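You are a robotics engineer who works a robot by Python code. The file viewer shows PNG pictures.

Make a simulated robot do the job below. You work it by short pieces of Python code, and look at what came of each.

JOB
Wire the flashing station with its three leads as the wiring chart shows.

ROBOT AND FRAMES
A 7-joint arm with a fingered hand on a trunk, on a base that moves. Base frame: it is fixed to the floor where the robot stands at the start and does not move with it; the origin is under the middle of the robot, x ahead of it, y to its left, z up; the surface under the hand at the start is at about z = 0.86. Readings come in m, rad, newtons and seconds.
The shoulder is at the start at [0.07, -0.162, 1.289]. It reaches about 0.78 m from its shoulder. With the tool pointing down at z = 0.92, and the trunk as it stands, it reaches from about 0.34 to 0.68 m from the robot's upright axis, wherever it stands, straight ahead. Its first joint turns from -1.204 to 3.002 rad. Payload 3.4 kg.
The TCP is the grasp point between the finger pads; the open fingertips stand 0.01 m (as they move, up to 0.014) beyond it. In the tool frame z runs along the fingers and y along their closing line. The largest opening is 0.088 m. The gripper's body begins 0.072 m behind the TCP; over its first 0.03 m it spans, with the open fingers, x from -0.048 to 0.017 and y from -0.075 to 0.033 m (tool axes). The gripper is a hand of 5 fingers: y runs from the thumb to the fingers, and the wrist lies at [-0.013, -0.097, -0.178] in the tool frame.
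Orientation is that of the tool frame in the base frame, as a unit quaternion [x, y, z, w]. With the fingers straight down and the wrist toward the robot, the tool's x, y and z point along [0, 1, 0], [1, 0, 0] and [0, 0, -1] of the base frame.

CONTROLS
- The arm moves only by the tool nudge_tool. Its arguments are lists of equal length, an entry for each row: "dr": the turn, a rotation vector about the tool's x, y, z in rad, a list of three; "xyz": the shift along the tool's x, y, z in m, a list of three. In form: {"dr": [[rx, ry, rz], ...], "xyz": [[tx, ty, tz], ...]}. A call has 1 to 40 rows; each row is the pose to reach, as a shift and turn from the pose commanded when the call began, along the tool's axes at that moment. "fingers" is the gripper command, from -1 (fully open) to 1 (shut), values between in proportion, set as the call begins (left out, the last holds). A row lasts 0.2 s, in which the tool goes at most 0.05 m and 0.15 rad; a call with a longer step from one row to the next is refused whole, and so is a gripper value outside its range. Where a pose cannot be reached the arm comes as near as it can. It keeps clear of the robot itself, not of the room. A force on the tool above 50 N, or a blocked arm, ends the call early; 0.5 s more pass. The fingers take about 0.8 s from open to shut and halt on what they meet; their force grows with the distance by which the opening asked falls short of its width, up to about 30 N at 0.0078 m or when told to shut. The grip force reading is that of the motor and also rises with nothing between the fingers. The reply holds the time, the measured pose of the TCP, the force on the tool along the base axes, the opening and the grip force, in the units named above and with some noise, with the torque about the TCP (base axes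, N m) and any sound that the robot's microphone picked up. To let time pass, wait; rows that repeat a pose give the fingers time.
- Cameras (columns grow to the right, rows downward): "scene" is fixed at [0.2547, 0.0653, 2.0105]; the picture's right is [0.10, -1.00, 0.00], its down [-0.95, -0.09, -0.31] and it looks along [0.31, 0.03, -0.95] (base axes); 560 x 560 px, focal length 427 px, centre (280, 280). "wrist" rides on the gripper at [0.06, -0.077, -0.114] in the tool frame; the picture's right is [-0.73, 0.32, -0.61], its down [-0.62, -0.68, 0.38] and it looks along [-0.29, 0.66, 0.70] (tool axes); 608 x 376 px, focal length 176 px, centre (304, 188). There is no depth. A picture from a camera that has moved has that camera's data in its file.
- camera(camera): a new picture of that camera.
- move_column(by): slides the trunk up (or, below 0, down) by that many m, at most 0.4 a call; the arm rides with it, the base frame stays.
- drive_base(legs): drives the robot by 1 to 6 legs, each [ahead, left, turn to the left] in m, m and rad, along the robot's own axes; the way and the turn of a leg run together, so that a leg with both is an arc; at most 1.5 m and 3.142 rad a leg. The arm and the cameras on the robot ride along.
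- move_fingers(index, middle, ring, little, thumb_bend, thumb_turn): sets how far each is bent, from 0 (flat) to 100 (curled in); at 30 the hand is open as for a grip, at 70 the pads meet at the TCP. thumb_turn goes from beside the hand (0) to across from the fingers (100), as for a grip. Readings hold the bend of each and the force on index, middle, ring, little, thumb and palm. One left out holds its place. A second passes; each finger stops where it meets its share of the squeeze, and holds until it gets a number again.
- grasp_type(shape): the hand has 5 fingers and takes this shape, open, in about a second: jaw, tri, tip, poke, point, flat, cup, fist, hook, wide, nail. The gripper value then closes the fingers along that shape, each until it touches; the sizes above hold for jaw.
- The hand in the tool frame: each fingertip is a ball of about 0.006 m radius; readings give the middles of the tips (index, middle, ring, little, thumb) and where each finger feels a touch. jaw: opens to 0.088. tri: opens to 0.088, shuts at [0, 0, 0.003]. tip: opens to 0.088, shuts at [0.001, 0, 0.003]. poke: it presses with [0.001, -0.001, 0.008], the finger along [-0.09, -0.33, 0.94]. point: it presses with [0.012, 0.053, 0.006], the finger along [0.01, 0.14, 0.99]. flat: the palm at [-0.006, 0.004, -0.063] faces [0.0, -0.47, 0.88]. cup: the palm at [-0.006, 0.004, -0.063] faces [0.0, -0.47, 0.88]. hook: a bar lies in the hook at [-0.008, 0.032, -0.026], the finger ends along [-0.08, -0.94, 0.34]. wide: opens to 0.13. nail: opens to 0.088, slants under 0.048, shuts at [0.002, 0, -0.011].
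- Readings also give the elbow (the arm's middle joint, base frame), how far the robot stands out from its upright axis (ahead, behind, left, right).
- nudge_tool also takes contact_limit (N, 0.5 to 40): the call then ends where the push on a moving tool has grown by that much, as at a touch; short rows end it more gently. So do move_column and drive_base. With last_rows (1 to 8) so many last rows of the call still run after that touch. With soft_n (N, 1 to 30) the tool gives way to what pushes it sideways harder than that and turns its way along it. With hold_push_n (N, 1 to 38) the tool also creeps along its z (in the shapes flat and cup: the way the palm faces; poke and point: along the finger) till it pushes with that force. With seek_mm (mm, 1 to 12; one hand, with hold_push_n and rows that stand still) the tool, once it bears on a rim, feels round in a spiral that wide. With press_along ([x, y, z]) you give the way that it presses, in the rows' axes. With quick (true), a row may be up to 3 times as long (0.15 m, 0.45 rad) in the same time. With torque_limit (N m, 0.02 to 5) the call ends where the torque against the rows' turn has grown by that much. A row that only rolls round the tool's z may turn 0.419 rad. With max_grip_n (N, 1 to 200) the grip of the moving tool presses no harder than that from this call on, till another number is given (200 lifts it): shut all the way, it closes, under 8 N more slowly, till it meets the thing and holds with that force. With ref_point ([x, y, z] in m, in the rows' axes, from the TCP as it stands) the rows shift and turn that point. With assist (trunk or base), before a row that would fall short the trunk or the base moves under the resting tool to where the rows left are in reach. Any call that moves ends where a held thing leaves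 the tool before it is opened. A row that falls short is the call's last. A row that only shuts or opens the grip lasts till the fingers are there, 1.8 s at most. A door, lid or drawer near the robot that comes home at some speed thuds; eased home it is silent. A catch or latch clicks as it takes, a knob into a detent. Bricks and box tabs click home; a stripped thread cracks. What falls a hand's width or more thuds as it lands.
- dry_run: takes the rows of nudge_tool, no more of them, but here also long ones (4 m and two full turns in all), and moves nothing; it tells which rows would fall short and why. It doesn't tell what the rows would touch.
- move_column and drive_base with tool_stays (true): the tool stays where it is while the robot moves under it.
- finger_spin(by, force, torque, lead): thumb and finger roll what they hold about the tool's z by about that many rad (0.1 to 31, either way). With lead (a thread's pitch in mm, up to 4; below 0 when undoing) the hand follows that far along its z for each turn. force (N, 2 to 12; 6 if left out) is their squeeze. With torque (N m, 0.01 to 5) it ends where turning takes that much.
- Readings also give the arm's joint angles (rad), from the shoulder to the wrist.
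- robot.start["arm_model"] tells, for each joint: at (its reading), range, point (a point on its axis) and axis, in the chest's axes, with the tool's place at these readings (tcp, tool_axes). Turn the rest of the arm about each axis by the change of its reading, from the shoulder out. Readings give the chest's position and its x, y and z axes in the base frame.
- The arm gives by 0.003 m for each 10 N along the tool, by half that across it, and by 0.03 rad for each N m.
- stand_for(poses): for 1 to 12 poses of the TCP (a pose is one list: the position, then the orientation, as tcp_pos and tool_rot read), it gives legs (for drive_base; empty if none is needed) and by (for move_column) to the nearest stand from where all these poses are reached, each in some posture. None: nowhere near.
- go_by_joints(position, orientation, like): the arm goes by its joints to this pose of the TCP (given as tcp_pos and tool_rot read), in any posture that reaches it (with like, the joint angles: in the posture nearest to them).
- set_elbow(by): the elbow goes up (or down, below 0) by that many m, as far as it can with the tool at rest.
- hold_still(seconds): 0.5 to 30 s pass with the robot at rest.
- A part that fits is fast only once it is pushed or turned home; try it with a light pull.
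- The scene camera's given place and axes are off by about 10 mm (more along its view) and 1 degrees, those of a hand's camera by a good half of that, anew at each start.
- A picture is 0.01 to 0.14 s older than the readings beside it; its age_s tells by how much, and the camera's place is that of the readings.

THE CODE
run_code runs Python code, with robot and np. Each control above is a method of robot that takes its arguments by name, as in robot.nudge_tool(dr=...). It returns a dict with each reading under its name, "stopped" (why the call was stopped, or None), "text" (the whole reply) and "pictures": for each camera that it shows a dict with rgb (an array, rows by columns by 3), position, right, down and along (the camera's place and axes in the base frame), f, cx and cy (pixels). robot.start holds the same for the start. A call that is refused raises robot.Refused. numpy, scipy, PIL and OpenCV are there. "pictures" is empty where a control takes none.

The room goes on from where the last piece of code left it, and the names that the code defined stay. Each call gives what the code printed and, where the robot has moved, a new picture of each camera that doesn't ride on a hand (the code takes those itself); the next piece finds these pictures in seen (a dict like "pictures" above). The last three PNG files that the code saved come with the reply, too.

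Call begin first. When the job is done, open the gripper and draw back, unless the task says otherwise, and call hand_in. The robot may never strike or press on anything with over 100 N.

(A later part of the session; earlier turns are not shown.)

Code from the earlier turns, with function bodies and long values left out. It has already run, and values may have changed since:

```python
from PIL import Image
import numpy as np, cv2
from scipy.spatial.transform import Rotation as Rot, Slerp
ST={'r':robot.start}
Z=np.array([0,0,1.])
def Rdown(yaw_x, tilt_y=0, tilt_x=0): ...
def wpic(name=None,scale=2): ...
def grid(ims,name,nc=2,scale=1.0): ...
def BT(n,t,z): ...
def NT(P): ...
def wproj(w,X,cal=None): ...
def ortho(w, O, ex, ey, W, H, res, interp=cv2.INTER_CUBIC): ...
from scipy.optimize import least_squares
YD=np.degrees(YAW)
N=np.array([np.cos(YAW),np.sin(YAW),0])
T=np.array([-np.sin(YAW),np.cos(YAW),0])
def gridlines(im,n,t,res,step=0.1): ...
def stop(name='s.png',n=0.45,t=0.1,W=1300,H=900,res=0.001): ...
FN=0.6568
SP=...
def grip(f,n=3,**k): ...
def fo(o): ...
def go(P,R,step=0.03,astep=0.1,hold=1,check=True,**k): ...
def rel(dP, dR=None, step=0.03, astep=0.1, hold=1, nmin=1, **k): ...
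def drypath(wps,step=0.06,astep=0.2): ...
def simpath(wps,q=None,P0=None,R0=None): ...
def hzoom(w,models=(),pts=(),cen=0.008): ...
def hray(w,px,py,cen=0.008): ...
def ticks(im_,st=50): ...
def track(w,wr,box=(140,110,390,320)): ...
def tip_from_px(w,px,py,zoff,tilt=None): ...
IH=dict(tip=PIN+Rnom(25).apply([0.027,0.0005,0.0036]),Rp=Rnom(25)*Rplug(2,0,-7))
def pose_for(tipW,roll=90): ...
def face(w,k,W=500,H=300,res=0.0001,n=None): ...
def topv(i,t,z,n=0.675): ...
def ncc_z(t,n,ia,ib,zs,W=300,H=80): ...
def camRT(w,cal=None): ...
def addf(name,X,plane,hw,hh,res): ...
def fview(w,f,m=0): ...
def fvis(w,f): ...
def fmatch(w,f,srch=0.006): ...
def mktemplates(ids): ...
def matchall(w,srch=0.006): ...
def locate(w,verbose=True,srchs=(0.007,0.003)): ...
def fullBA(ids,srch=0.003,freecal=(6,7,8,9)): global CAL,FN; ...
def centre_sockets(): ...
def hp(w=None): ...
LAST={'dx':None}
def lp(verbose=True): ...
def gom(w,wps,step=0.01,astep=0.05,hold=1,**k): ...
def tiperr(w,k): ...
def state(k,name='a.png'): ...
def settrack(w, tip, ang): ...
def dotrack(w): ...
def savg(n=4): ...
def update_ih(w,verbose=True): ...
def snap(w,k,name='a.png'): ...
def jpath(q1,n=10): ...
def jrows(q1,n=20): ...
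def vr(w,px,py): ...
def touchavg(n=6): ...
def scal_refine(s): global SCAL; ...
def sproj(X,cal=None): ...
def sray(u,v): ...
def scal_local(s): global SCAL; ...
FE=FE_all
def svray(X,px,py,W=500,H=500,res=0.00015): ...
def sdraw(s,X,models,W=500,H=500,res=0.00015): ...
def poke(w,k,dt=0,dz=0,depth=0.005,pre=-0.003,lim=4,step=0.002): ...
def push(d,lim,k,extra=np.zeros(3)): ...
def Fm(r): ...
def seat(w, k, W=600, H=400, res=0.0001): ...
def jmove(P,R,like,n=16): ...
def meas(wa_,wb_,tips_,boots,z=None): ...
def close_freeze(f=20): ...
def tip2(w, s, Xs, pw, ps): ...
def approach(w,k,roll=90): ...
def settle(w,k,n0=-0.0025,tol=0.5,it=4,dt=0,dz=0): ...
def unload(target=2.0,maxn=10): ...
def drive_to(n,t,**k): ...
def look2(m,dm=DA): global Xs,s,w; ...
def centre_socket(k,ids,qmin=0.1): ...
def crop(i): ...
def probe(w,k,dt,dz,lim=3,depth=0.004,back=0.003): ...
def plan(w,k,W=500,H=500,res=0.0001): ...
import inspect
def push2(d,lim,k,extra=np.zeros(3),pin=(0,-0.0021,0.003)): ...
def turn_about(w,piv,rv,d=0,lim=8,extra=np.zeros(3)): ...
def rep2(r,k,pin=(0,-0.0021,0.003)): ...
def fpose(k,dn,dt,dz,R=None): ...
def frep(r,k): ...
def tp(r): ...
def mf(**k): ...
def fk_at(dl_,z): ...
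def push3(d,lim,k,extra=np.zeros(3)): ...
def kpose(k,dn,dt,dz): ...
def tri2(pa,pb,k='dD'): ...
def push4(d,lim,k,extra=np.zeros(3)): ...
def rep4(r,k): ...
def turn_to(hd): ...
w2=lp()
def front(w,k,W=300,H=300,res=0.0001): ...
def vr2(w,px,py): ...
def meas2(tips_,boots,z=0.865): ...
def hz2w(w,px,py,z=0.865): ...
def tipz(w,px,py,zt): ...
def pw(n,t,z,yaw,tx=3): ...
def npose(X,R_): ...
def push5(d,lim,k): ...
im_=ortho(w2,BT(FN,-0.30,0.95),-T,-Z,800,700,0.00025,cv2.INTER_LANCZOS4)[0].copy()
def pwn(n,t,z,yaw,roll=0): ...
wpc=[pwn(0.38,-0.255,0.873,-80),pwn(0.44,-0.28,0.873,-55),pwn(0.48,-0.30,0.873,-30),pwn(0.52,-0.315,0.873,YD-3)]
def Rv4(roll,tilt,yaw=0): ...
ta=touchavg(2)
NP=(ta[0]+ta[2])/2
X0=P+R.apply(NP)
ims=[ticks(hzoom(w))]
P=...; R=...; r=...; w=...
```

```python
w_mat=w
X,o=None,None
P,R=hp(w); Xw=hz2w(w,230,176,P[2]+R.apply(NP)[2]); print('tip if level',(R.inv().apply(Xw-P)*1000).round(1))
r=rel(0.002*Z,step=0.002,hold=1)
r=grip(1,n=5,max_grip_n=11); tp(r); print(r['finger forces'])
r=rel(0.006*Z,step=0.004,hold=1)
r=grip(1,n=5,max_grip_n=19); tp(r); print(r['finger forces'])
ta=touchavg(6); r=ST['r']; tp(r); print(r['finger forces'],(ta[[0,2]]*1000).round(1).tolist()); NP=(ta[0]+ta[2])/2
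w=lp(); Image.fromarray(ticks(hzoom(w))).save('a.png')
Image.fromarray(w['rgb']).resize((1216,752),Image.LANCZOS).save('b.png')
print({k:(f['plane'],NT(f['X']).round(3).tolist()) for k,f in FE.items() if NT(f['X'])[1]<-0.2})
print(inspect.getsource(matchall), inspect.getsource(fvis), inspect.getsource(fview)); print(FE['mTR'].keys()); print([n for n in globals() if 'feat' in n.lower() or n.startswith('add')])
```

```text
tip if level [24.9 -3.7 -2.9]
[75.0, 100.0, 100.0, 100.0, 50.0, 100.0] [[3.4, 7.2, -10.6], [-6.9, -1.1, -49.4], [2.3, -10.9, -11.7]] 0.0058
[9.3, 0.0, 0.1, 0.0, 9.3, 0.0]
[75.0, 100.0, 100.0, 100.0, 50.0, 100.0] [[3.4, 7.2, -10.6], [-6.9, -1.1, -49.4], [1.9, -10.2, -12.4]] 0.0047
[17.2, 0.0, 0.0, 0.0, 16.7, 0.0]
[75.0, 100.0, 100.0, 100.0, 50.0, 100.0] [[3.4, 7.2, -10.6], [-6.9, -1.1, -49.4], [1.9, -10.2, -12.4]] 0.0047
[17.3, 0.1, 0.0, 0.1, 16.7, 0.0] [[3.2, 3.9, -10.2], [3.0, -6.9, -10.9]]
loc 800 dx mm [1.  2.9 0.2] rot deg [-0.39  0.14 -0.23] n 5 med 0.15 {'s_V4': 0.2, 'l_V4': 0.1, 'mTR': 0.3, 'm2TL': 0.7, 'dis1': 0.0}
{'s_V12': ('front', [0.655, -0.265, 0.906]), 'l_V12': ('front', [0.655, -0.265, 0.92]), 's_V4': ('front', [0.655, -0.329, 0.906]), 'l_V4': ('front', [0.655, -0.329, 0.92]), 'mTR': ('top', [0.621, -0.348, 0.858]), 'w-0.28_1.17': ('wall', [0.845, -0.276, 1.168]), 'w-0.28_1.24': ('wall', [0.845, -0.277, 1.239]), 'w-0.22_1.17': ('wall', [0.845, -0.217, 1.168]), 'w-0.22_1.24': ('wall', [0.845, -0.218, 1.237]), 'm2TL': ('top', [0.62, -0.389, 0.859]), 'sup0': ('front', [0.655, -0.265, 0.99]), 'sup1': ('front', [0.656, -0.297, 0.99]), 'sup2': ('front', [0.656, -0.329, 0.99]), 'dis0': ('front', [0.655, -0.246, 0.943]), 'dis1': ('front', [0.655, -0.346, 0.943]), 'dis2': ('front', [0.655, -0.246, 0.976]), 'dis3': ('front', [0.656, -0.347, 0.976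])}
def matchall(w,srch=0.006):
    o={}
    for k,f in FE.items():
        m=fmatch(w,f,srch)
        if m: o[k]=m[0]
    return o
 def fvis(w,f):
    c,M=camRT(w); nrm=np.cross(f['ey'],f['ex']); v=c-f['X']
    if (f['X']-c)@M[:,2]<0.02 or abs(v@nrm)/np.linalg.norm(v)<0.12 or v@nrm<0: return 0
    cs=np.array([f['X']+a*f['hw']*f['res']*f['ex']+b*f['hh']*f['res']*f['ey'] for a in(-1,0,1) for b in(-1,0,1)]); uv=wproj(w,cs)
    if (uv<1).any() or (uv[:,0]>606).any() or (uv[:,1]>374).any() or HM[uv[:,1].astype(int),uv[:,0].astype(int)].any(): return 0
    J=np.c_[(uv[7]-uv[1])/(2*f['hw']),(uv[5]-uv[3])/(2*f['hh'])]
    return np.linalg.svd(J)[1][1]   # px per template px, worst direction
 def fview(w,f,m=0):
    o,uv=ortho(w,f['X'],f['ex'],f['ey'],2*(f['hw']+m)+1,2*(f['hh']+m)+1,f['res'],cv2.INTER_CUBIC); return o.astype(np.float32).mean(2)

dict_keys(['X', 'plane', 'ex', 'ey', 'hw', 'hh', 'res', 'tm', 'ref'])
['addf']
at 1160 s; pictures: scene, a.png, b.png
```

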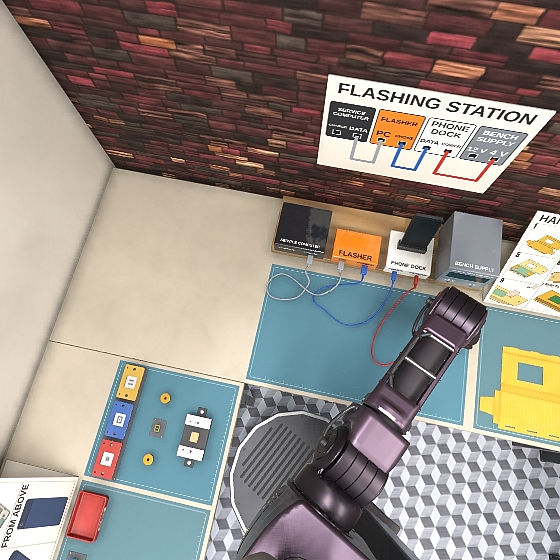

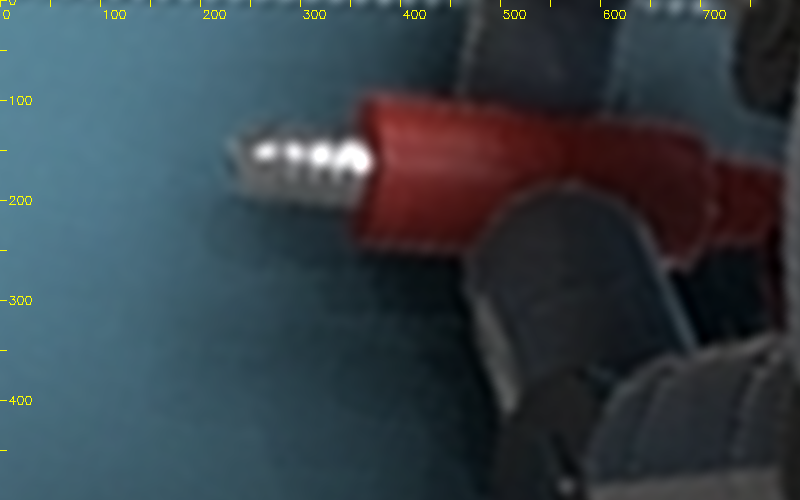

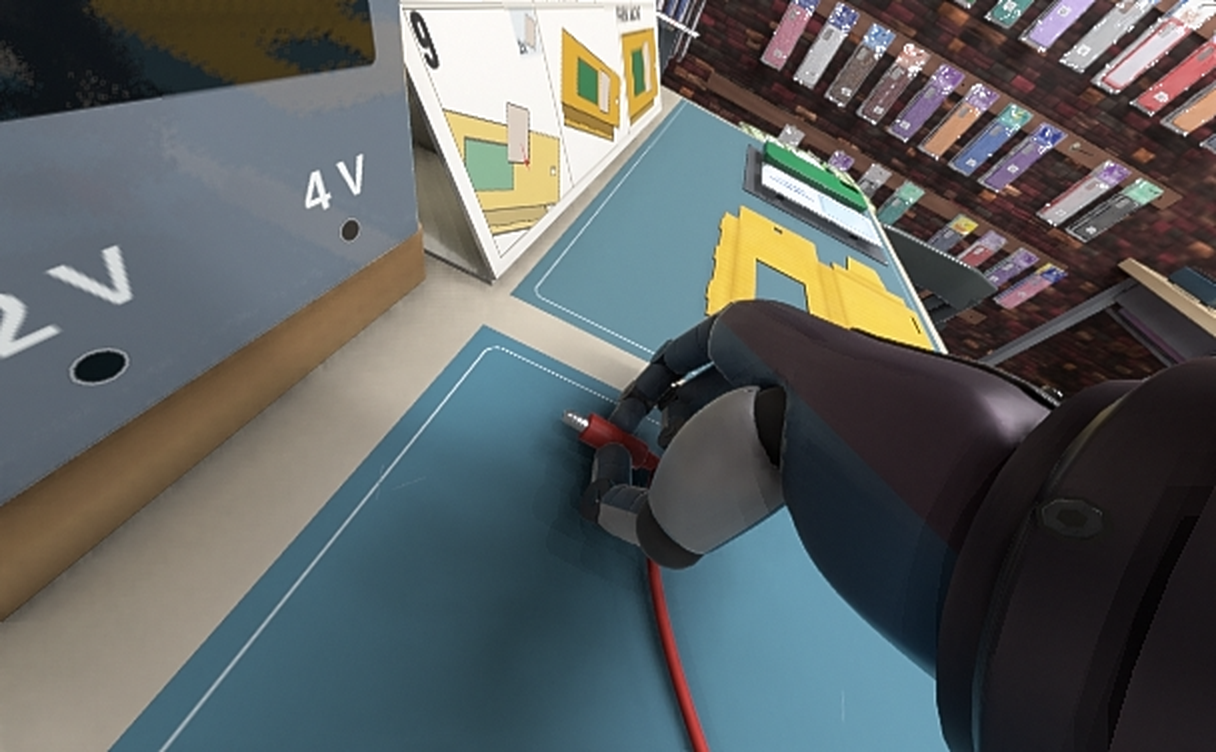

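```python
IH['tip']=tipz(w,229,164,-0.0036); ax=IH['tip']-NP; ax/=np.linalg.norm(ax); print(IH['tip'],ax)
yv=np.cross([0,0,-1.],ax); yv/=np.linalg.norm(yv); IH['Rp']=Rot.from_matrix(np.c_[ax,yv,np.cross(ax,yv)])
P_,R_=pose_for(SP['V4']+0.012*N,12); print('camera',NT(P_+R_.apply([0.06,-0.077,-0.114])),'body',NT(P_+R_.apply([0.02,0,-0.04])),NT(P_+R_.apply([0.015,-0.04,-0.07])),NT(R_.apply([0,0,1])))
print(drypath([pose_for(SP['V4']-0.06*N,12),(P_,R_)])); simpath([pose_for(SP['V4']-0.06*N,12),(P_,R_)])
r=gom(w,[pose_for(SP['V4']-0.06*N-0.01*Z,8),pose_for(SP['V4']-0.05*N,12)],step=0.01,astep=0.04,hold=2,contact_limit=3); print(r['finger forces'],r['joint angles'])
w=lp(); tiperr(w,'V4'); w50=w
r=gom(w,[pose_for(SP['V4']-0.03*N,12)],step=0.006,astep=0.04,hold=2,contact_limit=3); print(r['finger forces'],r['joint angles'])
w=lp(); tiperr(w,'V4'); w30=w; snap(w,'V4')
Image.fromarray(w['rgb']).resize((1216,752),Image.LANCZOS).save('b.png')
grid([front(w_,'V4') for w_ in (w2,w50,w30)],'c.png',3)
```

```text
[ 0.0253 -0.0031 -0.0036] [ 0.9523 -0.0674  0.2976]
camera [ 0.6721 -0.2804  1.0347] body [ 0.6508 -0.3353  0.9371] [ 0.6398 -0.3018  0.9728] [ 0.2976  0.1985 -0.9338]
(4, 'every row is in reach')
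[ 0.17  1.7  -1.95  1.39 -2.38  0.13  0.5 ] 0.0001 elbow [ 0.45 -0.17  1.31] wrist [ 0.51 -0.26  1.08]
[-0.04  1.58 -1.67  1.   -0.71  0.25 -1.17] 0.0001 elbow [ 0.45 -0.16  1.28] wrist [ 0.59 -0.26  1.08]
[17.6, 0.0, 0.0, 0.0, 16.9, 0.0] [0.15, 1.695, -1.932, 1.358, -2.215, 0.096, 0.34]
loc 803 dx mm [0.4 3.1 1.4] rot deg [-0.51  0.01 -0.05] n 6 med 0.17 {'s_V12': 0.3, 'l_V12': 0.2, 's_V4': 0.1, 'l_V4': 0.1, 'm2TL': 0.4, 'dis1': 0.1}
tip-socket mm (n,t,z) [-51.83  -1.32   2.34] axis [1.    0.001 0.   ]
[17.5, 0.0, 0.1, 0.0, 16.9, 0.0] [-0.096, 1.669, -1.693, 1.262, -1.302, 0.084, -0.543]
loc 804 dx mm [0.4 2.2 0.5] rot deg [ 0.19 -0.04  0.22] n 5 med 0.21 {'s_V12': 0.4, 'l_V12': 0.2, 's_V4': 0.3, 'l_V4': 0.1, 'dis1': 0.2}
tip-socket mm (n,t,z) [-29.86   1.13  -2.12] axis [1.    0.006 0.   ]
at 1165 s; pictures: scene, a.png, b.png, c.png
```

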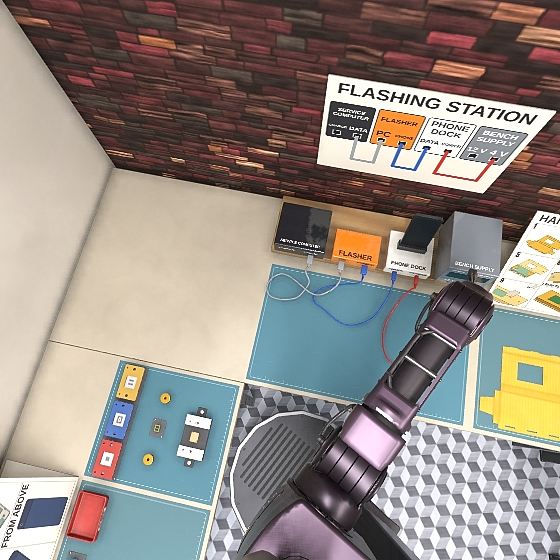

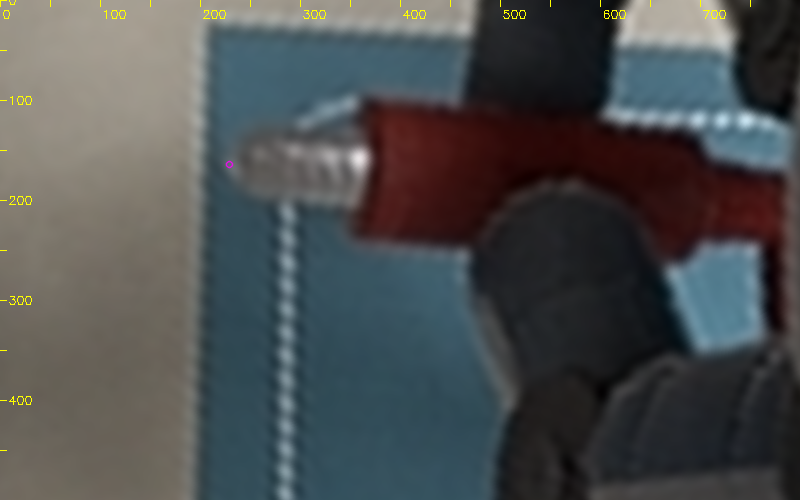

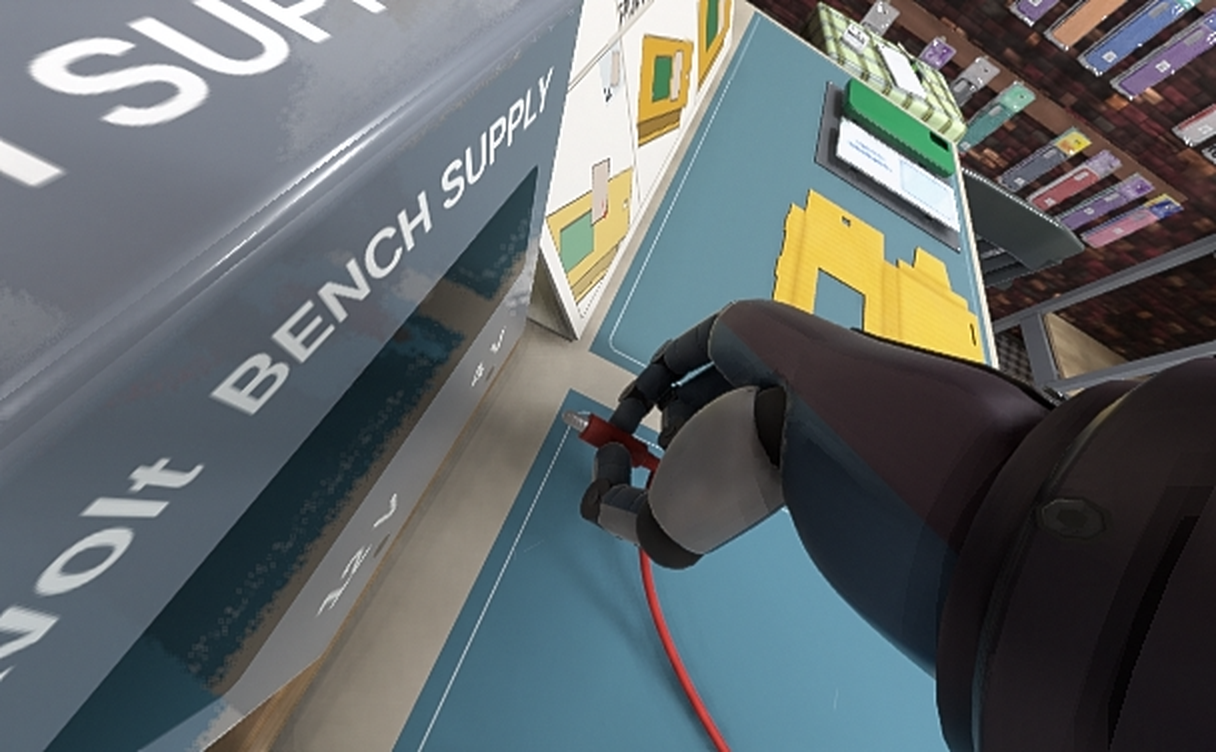

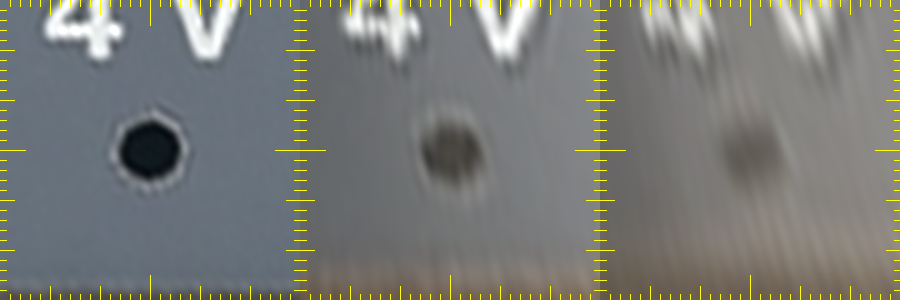

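```python
r=gom(w,[pose_for(SP['V4']-0.05*N,10)],step=0.006,astep=0.04,hold=1)
r=turn_to(46); print(r['finger forces'])
ROT0=BT(*np.radians([0.13,-0.05,0.25]))
def locate2(w,sig=0.0025,verbose=True,r0=None,srchs=(0.006,0.003)):
    r0=ROT0 if r0 is None else r0
    for sr in srchs:
        o=matchall(w,sr); ks=list(o)
        if not ks: print('no match'); return w.get('dx')
        X=np.array([FE[k]['X'] for k in ks]); uv=np.array([o[k] for k in ks]); d0=np.zeros(6) if w.get('dx') is None else w['dx'].copy()
        def res(d):
            w['dx']=d; return np.r_[(wproj(w,X)-uv).ravel(),(d[:3]-dprior)/0.0015*0.2,(d[3:]-r0)/sig*0.2]
        dprior=np.zeros(3) if LAST['dx'] is None else LAST['dx'][:3]
        s=least_squares(res,d0,loss='soft_l1',f_scale=0.4,x_scale=[.001]*3+[.005]*3); w['dx']=s.x
    e=np.linalg.norm(wproj(w,X)-uv,axis=1); w['obs']=o
    if verbose: print('loc',w['id'],'dx mm',(NT(s.x[:3])*1000).round(1),'rot',np.degrees(NT(s.x[3:])).round(2),{k:round(float(x),1) for k,x in zip(ks,e)})
    return s.x
def lp2(verbose=True,**k):
    w=wpic(); w['dx']=None if LAST['dx'] is None else LAST['dx'].copy()
    d=locate2(w,verbose=verbose,**k); LAST['dx']=d; return w
LAST['dx']=None; w=lp2(); tiperr(w,'V4'); snap(w,'V4')
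Image.fromarray(w['rgb']).resize((1216,752),Image.LANCZOS).save('b.png')
```

```text
None 45.9 [0.0013, -0.0048, 0.801] [0.007, 1.723, -1.443, 1.442, -2.023, 0.424, -0.065] [0.0048, -0.0052, 1.3005]
[17.7, 0.1, 0.0, 0.0, 17.0, 0.1]
loc 805 dx mm [-0.2  2.   1.2] rot [-0.19  0.07  0.2 ] {'s_V12': 0.1, 'l_V12': 0.1, 's_V4': 0.0, 'l_V4': 0.1, 'm2TL': 0.9, 'dis1': 0.2}
tip-socket mm (n,t,z) [-51.45  -2.37   0.17] axis [ 1.    -0.005 -0.002]
at 1169 s; pictures: scene, a.png, b.png
```

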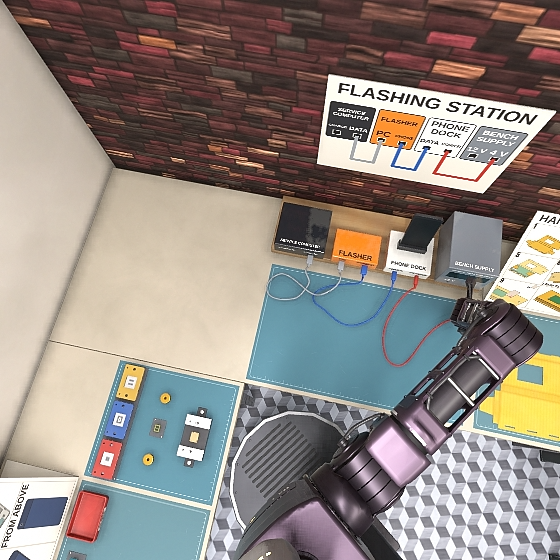

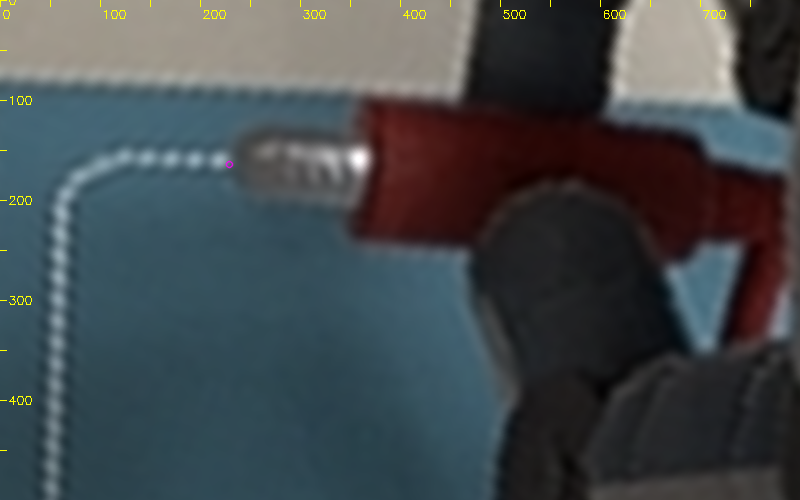

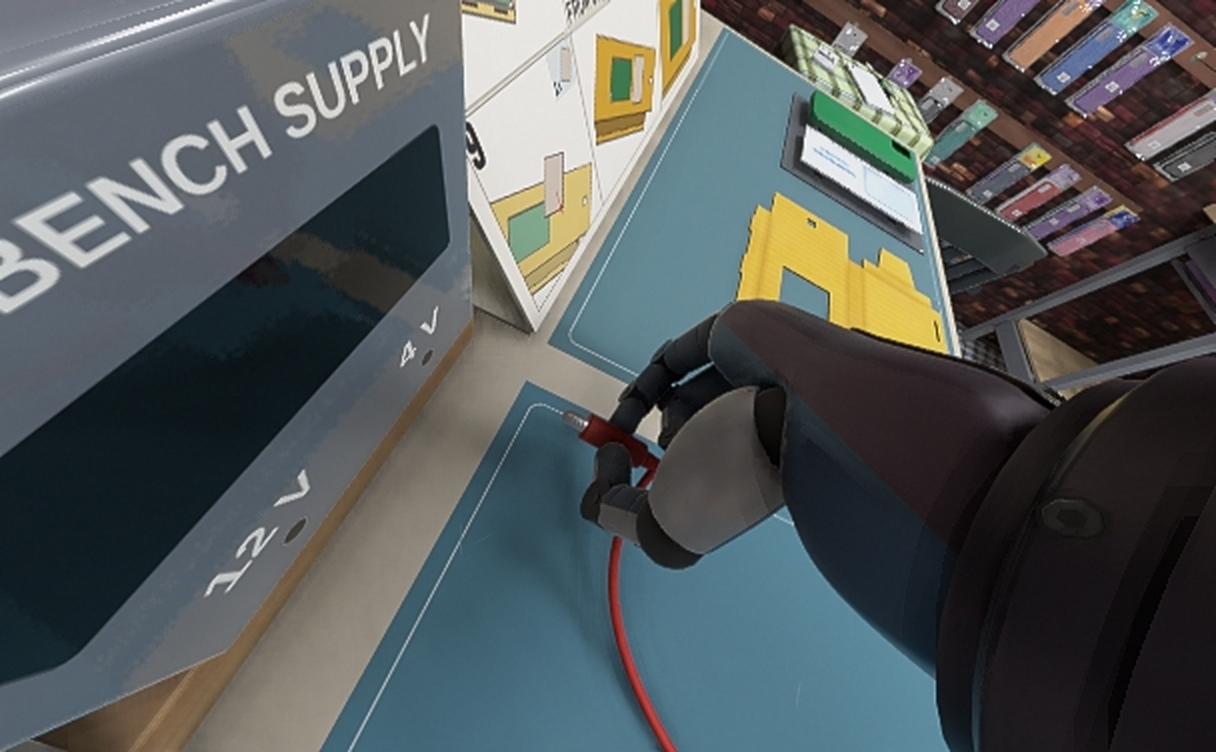

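```python
def mkf(name,w_,X,plane,hw,hh,res):
    addf(name,X,plane,hw,hh,res); f=FE[name]; q=fvis(w_,f)
    if q<=0: print(name,'not visible'); FE.pop(name); return
    f['tm']=fview(w_,f); f['ref']=w_['id']; print(name,round(q,2),f['tm'].std().round(1))
for i,t_ in enumerate((-0.275,-0.289,-0.302,-0.313)):
    mkf('sl%d'%i,w2,BT(FN,t_,0.9905),'front',22,18,0.0003)
mkf('sd2',w2,BT(FN,-0.247,0.976),'front',18,18,0.0003)
old={k:FE.pop(k) for k in ('m2TL','mTR')}
LAST['dx']=None; w['dx']=None; LAST['dx']=locate2(w,sig=0.004); tiperr(w,'V4')
w30['dx']=None; locate2(w30,sig=0.004); tiperr(w30,'V4'); w50['dx']=None; locate2(w50,sig=0.004); tiperr(w50,'V4')
Image.fromarray(gridlines(ortho(w,BT(0.60,-0.40,0.8585),-T,-N,900,700,0.0003,cv2.INTER_LANCZOS4)[0],0.60,-0.40,0.0003)).save('a.png')
```

```text
sl0 0.41 42.5
sl1 0.47 49.0
sl2 0.54 46.9
sl3 not visible
sd2 0.3 38.4
loc 805 dx mm [-0.4  1.2  1.1] rot [ 0.15 -0.06  0.34] {'s_V12': 0.0, 'l_V12': 0.1, 's_V4': 0.2, 'l_V4': 0.0, 'dis1': 0.2, 'sl2': 0.0}
tip-socket mm (n,t,z) [-51.27  -2.48  -0.29] axis [ 1.    -0.003  0.001]
loc 804 dx mm [0.4 1.8 0.5] rot [ 0.39 -0.05  0.29] {'s_V12': 0.4, 'l_V12': 0.1, 's_V4': 0.3, 'l_V4': 0.1, 'dis1': 0.1, 'sl1': 0.1, 'sl2': 0.2}
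tip-socket mm (n,t,z) [-29.81   1.11  -2.28] axis [1.    0.007 0.001]
loc 803 dx mm [0.1 1.2 1.3] rot [ 0.25 -0.11  0.26] {'s_V12': 0.1, 'l_V12': 0.0, 's_V4': 0.3, 'l_V4': 0.0, 'dis1': 0.2, 'sl2': 0.0}
tip-socket mm (n,t,z) [-51.58  -1.59   1.7 ] axis [1.    0.006 0.002]
at 1169 s; pictures: a.png
```

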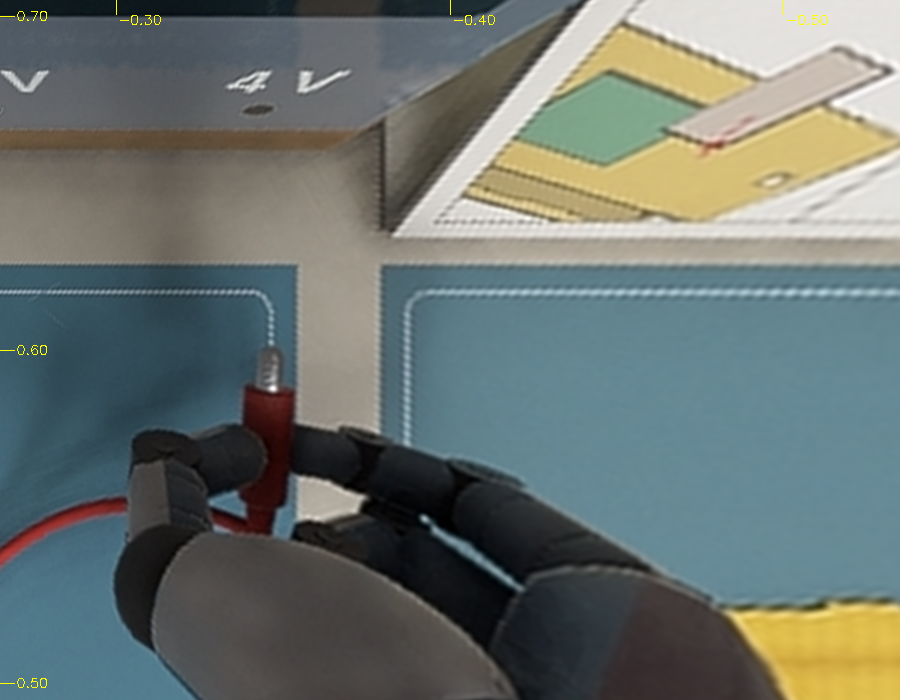

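```python
r=gom(w,[pose_for(SP['V4']-0.03*N,10)],step=0.005,astep=0.04,hold=2,contact_limit=3); print(r['finger forces'],r['joint angles'])
w=lp2(); tiperr(w,'V4'); w30=w
r=gom(w,[pose_for(SP['V4']-0.018*N,10)],step=0.004,astep=0.04,hold=2,contact_limit=2.5); print(r['finger forces'],r['joint angles'])
w=lp2(); tiperr(w,'V4'); w18=w; snap(w,'V4')
Image.fromarray(w['rgb']).resize((1216,752),Image.LANCZOS).save('b.png')
Image.fromarray(np.hstack([gridlines(ortho(w_,BT(0.68,-0.30,1.002),-T,-N,600,450,0.00015,cv2.INTER_LANCZOS4)[0],0.68,-0.30,0.00015) for w_ in (w30,w18)])).save('c.png')
```

```text
[17.6, 0.1, 0.0, 0.0, 16.8, 0.1] [0.016, 1.696, -1.395, 1.353, -1.868, 0.452, -0.251]
loc 806 dx mm [ 0.2  1.9 -0.6] rot [ 0.38 -0.07  0.31] {'s_V12': 0.2, 'l_V12': 0.1, 's_V4': 0.1, 'l_V4': 0.2, 'dis1': 0.3, 'sl0': 0.1, 'sl1': 0.1, 'sl2': 0.1}
tip-socket mm (n,t,z) [-30.04   0.14   0.82] axis [ 1.    -0.003 -0.001]
[17.6, 0.0, 0.1, 0.0, 17.0, 0.0] [0.03, 1.67, -1.368, 1.286, -1.799, 0.483, -0.351]
loc 807 dx mm [-0.1  1.4 -0.2] rot [ 0.14 -0.05  0.23] {'sl0': 0.0, 'sl1': 0.0, 'sl2': 0.0}
tip-socket mm (n,t,z) [-16.8    0.43  -0.05] axis [ 1.    -0.003  0.002]
at 1172 s; pictures: scene, a.png, b.png, c.png
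```

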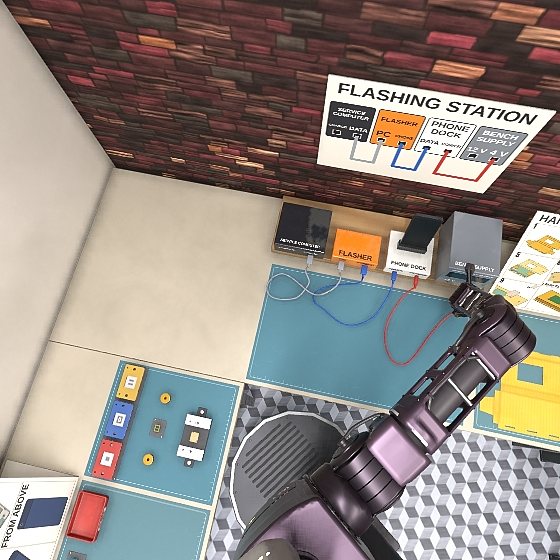

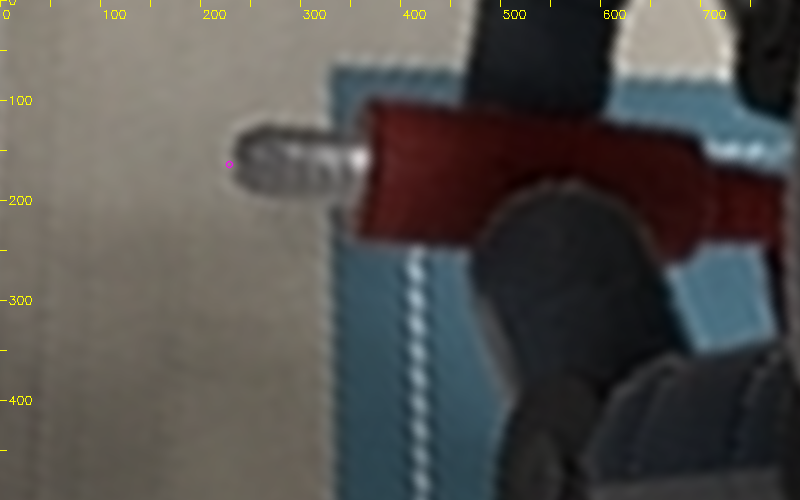

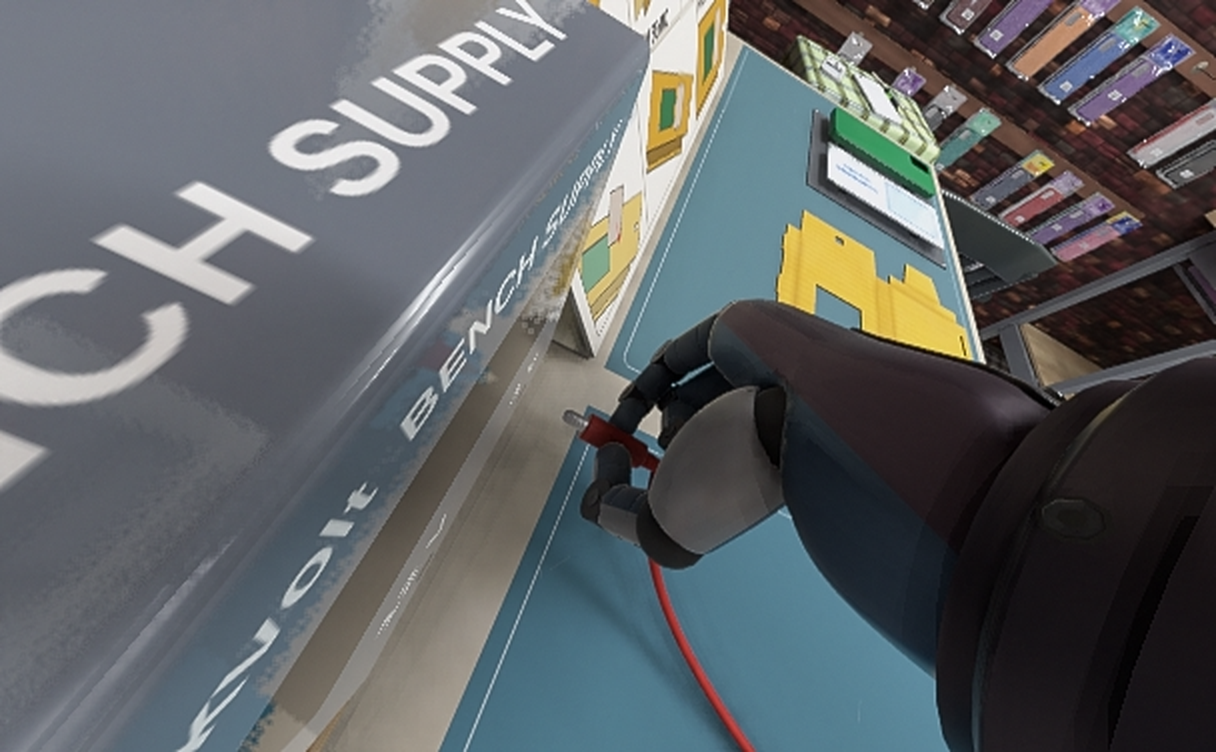

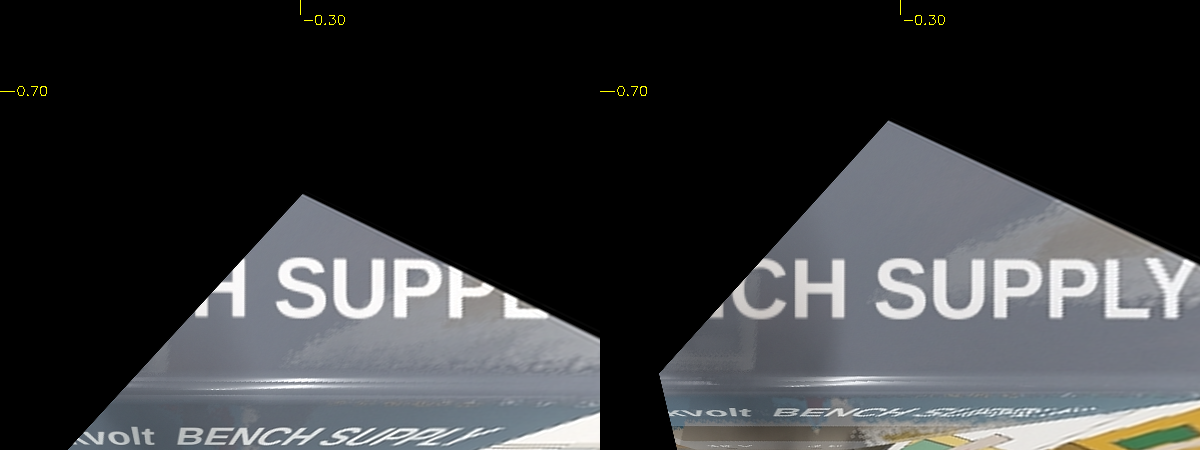

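```python
for i,t_ in enumerate((-0.2875,-0.300,-0.3095,-0.319)):
    mkf('st%d'%i,w18,BT(0.6705,t_,1.002),'top',22,24,0.00025)
im_=ortho(w18,BT(0.5,-0.6,0.8595),-T,-N,500,500,0.001)[0]
mkf('yl0',w18,BT(0.618,-0.389,0.8585),'top',14,14,0.0006)
for k_ in ('sl0','sl1','sl2','sd2','sup0','sup1','sup2','dis1','s_V4','l_V4','s_V12','l_V12'):
    if k_ in FE: old[k_]=FE.pop(k_)
lp_old=lp
def lp(verbose=True): return lp2(verbose,sig=0.0015,r0=w18['dx'][3:])
r=gom(w,[pose_for(SP['V4']-0.006*N,10)],step=0.003,astep=0.04,hold=2,contact_limit=2.5)
w=lp(); tiperr(w,'V4')
w=settle(w,'V4',it=3); w=lp(); snap(w,'V4'); print(ST['r']['finger forces'])
```

```text
st0 1.39 47.6
st1 0.99 47.7
st2 0.77 48.1
st3 0.62 50.5
yl0 not visible
loc 808 dx mm [0.6 2.2 1.2] rot [ 0.1  -0.05  0.28] {'st0': 0.1, 'st1': 0.1, 'st2': 0.1, 'st3': 0.1}
tip-socket mm (n,t,z) [-7.29  0.05 -1.35] axis [1.    0.006 0.001]
tip-socket mm (n,t,z) [-2.45 -0.25  0.7 ] axis [ 1.     0.005 -0.   ]
tip-socket mm (n,t,z) [-2.3  -0.63 -0.02] axis [1.    0.006 0.003]
tip-socket mm (n,t,z) [-1.72 -0.19  0.15] axis [1.    0.005 0.003]
loc 812 dx mm [0.7 2.4 0.8] rot [ 0.13 -0.05  0.25] {'st0': 0.0, 'st1': 0.1, 'st2': 0.1, 'st3': 0.1}
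[17.9, 0.1, 0.0, 0.1, 16.7, 0.0]
at 1177 s; pictures: scene, a.png
```

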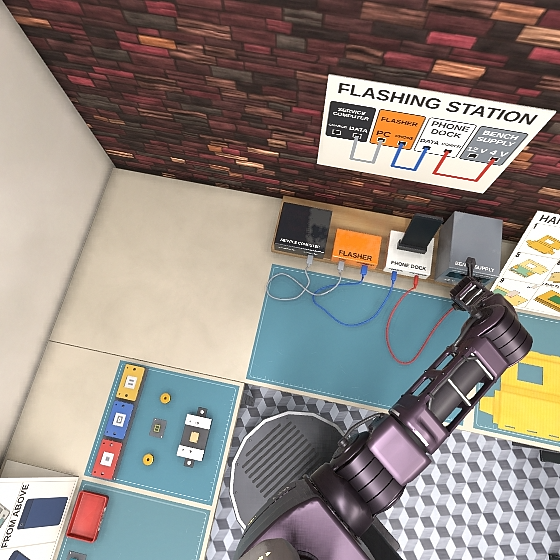

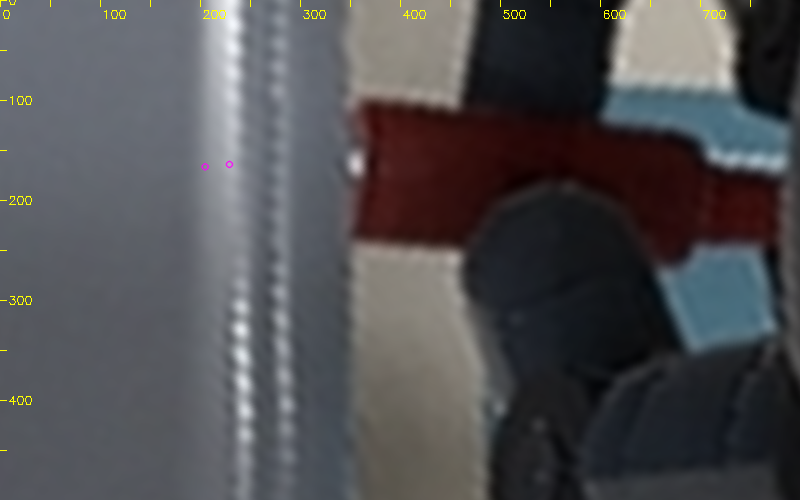

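```python
w,e,r=poke(w,'V4',depth=0.006,pre=None,lim=3,step=0.0015); tp(r); print(r.get('touch')); snap(w,'V4')
```

```text
STOPPED stopped in row 6: the force on the tool changed by as much a [-0.8, -0.2, -0.5]
tip-socket mm (n,t,z) [ 2.97  0.58 -0.15] axis [1.    0.006 0.002]
force [-0.7699 -0.2953 -0.5   ] [17.8, 0.0, 0.0, 0.0, 16.6, 0.1] []
[75.0, 100.0, 100.0, 100.0, 50.0, 100.0] [[3.0, 7.3, -10.1], [-6.9, -1.1, -49.4], [2.0, -10.0, -11.8]] 0.0039
[[0.003, 0.0037, -0.0092], None, None, None, [0.003, -0.0068, -0.0117]]
at 1178 s; pictures: scene, a.png
```

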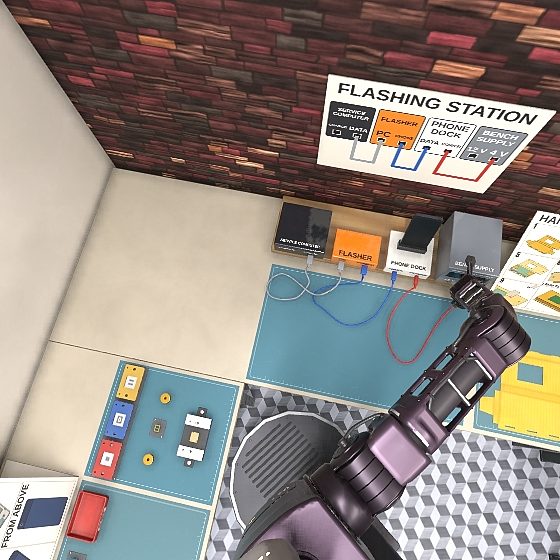

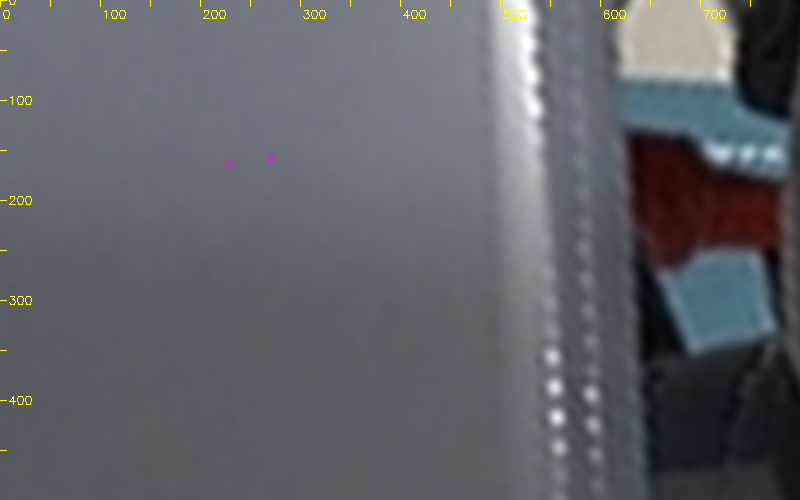

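```python
for i in range(6):
    w,r=push5(0.0025 if i<3 else 0.002,6,'V4'); f=Fm(r); print('    tq',NT(r['ft_torque']).round(2),r.get('touch'))
    if f[0]<-13.5 or abs(f[1])>3 or abs(f[2])>3 or 'heard' in r['text']: break
snap(w,'V4')
```

```text
F [-4.   1.  -0.5] [17.4, 0.1, 0.1, 0.1, 17.4, 0.1] tips [[3.0, 7.3, -10.1], [2.0, -10.0, -11.8]] [] tip [ 3.5 -0.4  0.1]
    tq [-0.01 -0.05  0.04] [[0.0024, 0.0042, -0.0093], None, None, None, [0.0021, -0.0069, -0.01]]
F [-6.1  0.2  0.1] [17.8, 0.0, 0.1, 0.1, 17.2, 0.0] tips [[3.0, 7.3, -10.1], [2.0, -10.0, -11.8]] [] tip [ 4.9 -0.2 -0.5]
    tq [ 0.02 -0.07  0.  ] [[0.0023, 0.004, -0.0089], None, None, None, [0.0015, -0.0072, -0.0105]]
F [-8.9 -0.3 -0.5] [18.1, 0.0, 0.0, 0.0, 17.3, 0.1] tips [[3.0, 7.3, -10.1], [0.7, -10.1, -12.1]] [] tip [ 5.9 -0.6  0.1]
    tq [ 0.03 -0.1   0.  ] [[0.0018, 0.0041, -0.0089], None, None, None, [0.0018, -0.0073, -0.0104]]
F [-11.5  -0.    0.2] [18.6, 0.1, 0.0, 0.0, 18.8, 0.1] tips [[3.0, 7.3, -10.1], [0.7, -10.1, -12.1]] [] tip [ 7.7 -0.5  0.3]
    tq [-0.02 -0.12  0.  ] [[0.0017, 0.0035, -0.0087], None, None, None, [0.0017, -0.0064, -0.0102]]
F [-14.1   1.    0.6] [18.4, 0.0, 0.0, 0.0, 20.5, 0.1] tips [[2.6, 6.6, -11.6], [0.7, -10.1, -12.1]] [] tip [ 8.5 -0.8  0.2]
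    tq [-0.01 -0.15  0.  ] [[0.0022, 0.004, -0.0095], None, None, None, [0.0012, -0.0078, -0.0108]]
at 1184 s; pictures: scene, a.png
```

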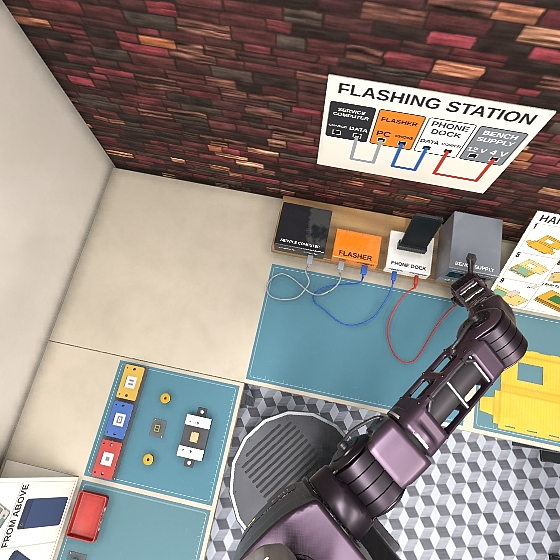

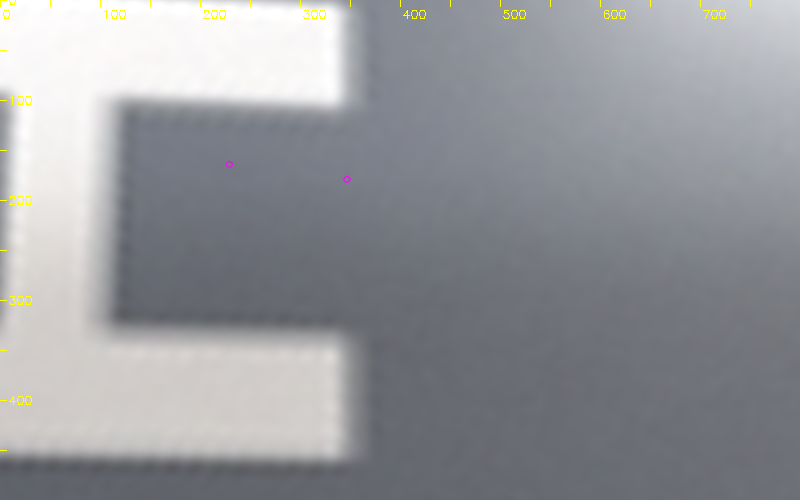

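```python
for i in range(2):
    w,r=push5(0.0015,5,'V4'); f=Fm(r); print('    tq',NT(r['ft_torque']).round(2),r.get('touch'))
    if f[0]<-17 or abs(f[1])>3 or abs(f[2])>3 or 'heard' in r['text']: break
```

```text
F [-15.7   0.5   1.4] [18.9, 0.1, 0.0, 0.1, 20.2, 0.0] tips [[2.6, 6.6, -11.6], [0.7, -10.1, -12.1]] [] tip [ 9.2 -0.9 -0. ]
    tq [-0.   -0.14  0.  ] [[0.0029, 0.0042, -0.0099], None, None, None, [0.0013, -0.0065, -0.0106]]
F [-16.5  -0.3   1.1] [19.6, 0.1, 0.0, 0.0, 19.5, 0.1] tips [[2.7, 6.9, -10.0], [-2.1, -9.9, -12.1]] [] tip [11.1  0.7  1. ]
    tq [ 0.03 -0.12 -0.07] [[0.0022, 0.0046, -0.0099], None, None, None, [-0.0009, -0.0067, -0.0105]]
at 1186 s; pictures: scene
```

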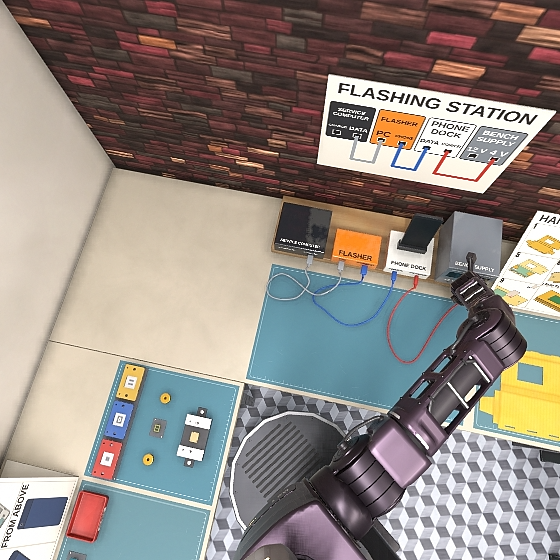

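```python
unload(0.7)
w=lp(); tiperr(w,'V4'); tp(ST['r'])
r=grip(fo(0.019),n=5,max_grip_n=6); tp(r); print(r['finger forces'],Fm(r))
P,R=hp(w); up=-R.apply([0,0,1])
r=rel(0.02*up,step=0.004,hold=1,contact_limit=3); print(r['finger forces'])
r=rel(-0.03*N,step=0.008,hold=2,contact_limit=3)
for k_ in ('sl0','sl1','sl2','sd2','dis1','s_V12','l_V12','l_V4'): FE[k_]=old[k_]
w=lp(); wa=w
Image.fromarray(np.hstack([plan(w,'V4',600,600),seat(w,'V4',600,600)])).save('b.png'); print(NT(camRT(w)[0]))
```

```text
[[-14.4, -0.8, 1.3], [-9.4, -2.8, 0.5], [-5.6, -1.7, 1.6], [-3.0, -1.7, 1.2], [0.2, -1.8, 1.6]]
loc 832 dx mm [-0.1  2.5  0.2] rot [ 0.14 -0.05  0.23] {'st2': 0.0, 'st3': 0.0}
tip-socket mm (n,t,z) [7.6  0.95 0.42] axis [1.    0.005 0.001]
[75.0, 100.0, 100.0, 100.0, 50.0, 100.0] [[3.2, 7.3, -11.0], [-6.9, -1.1, -49.4], [1.6, -10.0, -12.6]] 0.0045
[71.0, 93.0, 95.0, 96.0, 50.0, 100.0] [[1.8, 15.5, -10.0], [-7.6, -2.5, -40.0], [1.1, -15.5, -12.7]] 0.0194
[0.0, 0.0, 0.1, 0.1, 0.0, 0.0] [ 0.2498 -0.6445  0.17  ]
[0.0, 0.1, 0.0, 0.1, 0.1, 0.1]
loc 835 dx mm [-0.7  0.8  0.6] rot [0.28 0.   0.28] {'dis0': 0.1, 'st0': 0.2, 'st1': 0.0, 'st2': 0.2, 'st3': 0.3, 'sl0': 0.2, 'sl1': 0.1, 'sl2': 0.2, 'dis1': 0.4, 's_V12': 0.5, 'l_V12': 0.1, 'l_V4': 0.2}
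[ 0.6326 -0.2801  1.0473]
at 1198 s; pictures: scene, b.png
```

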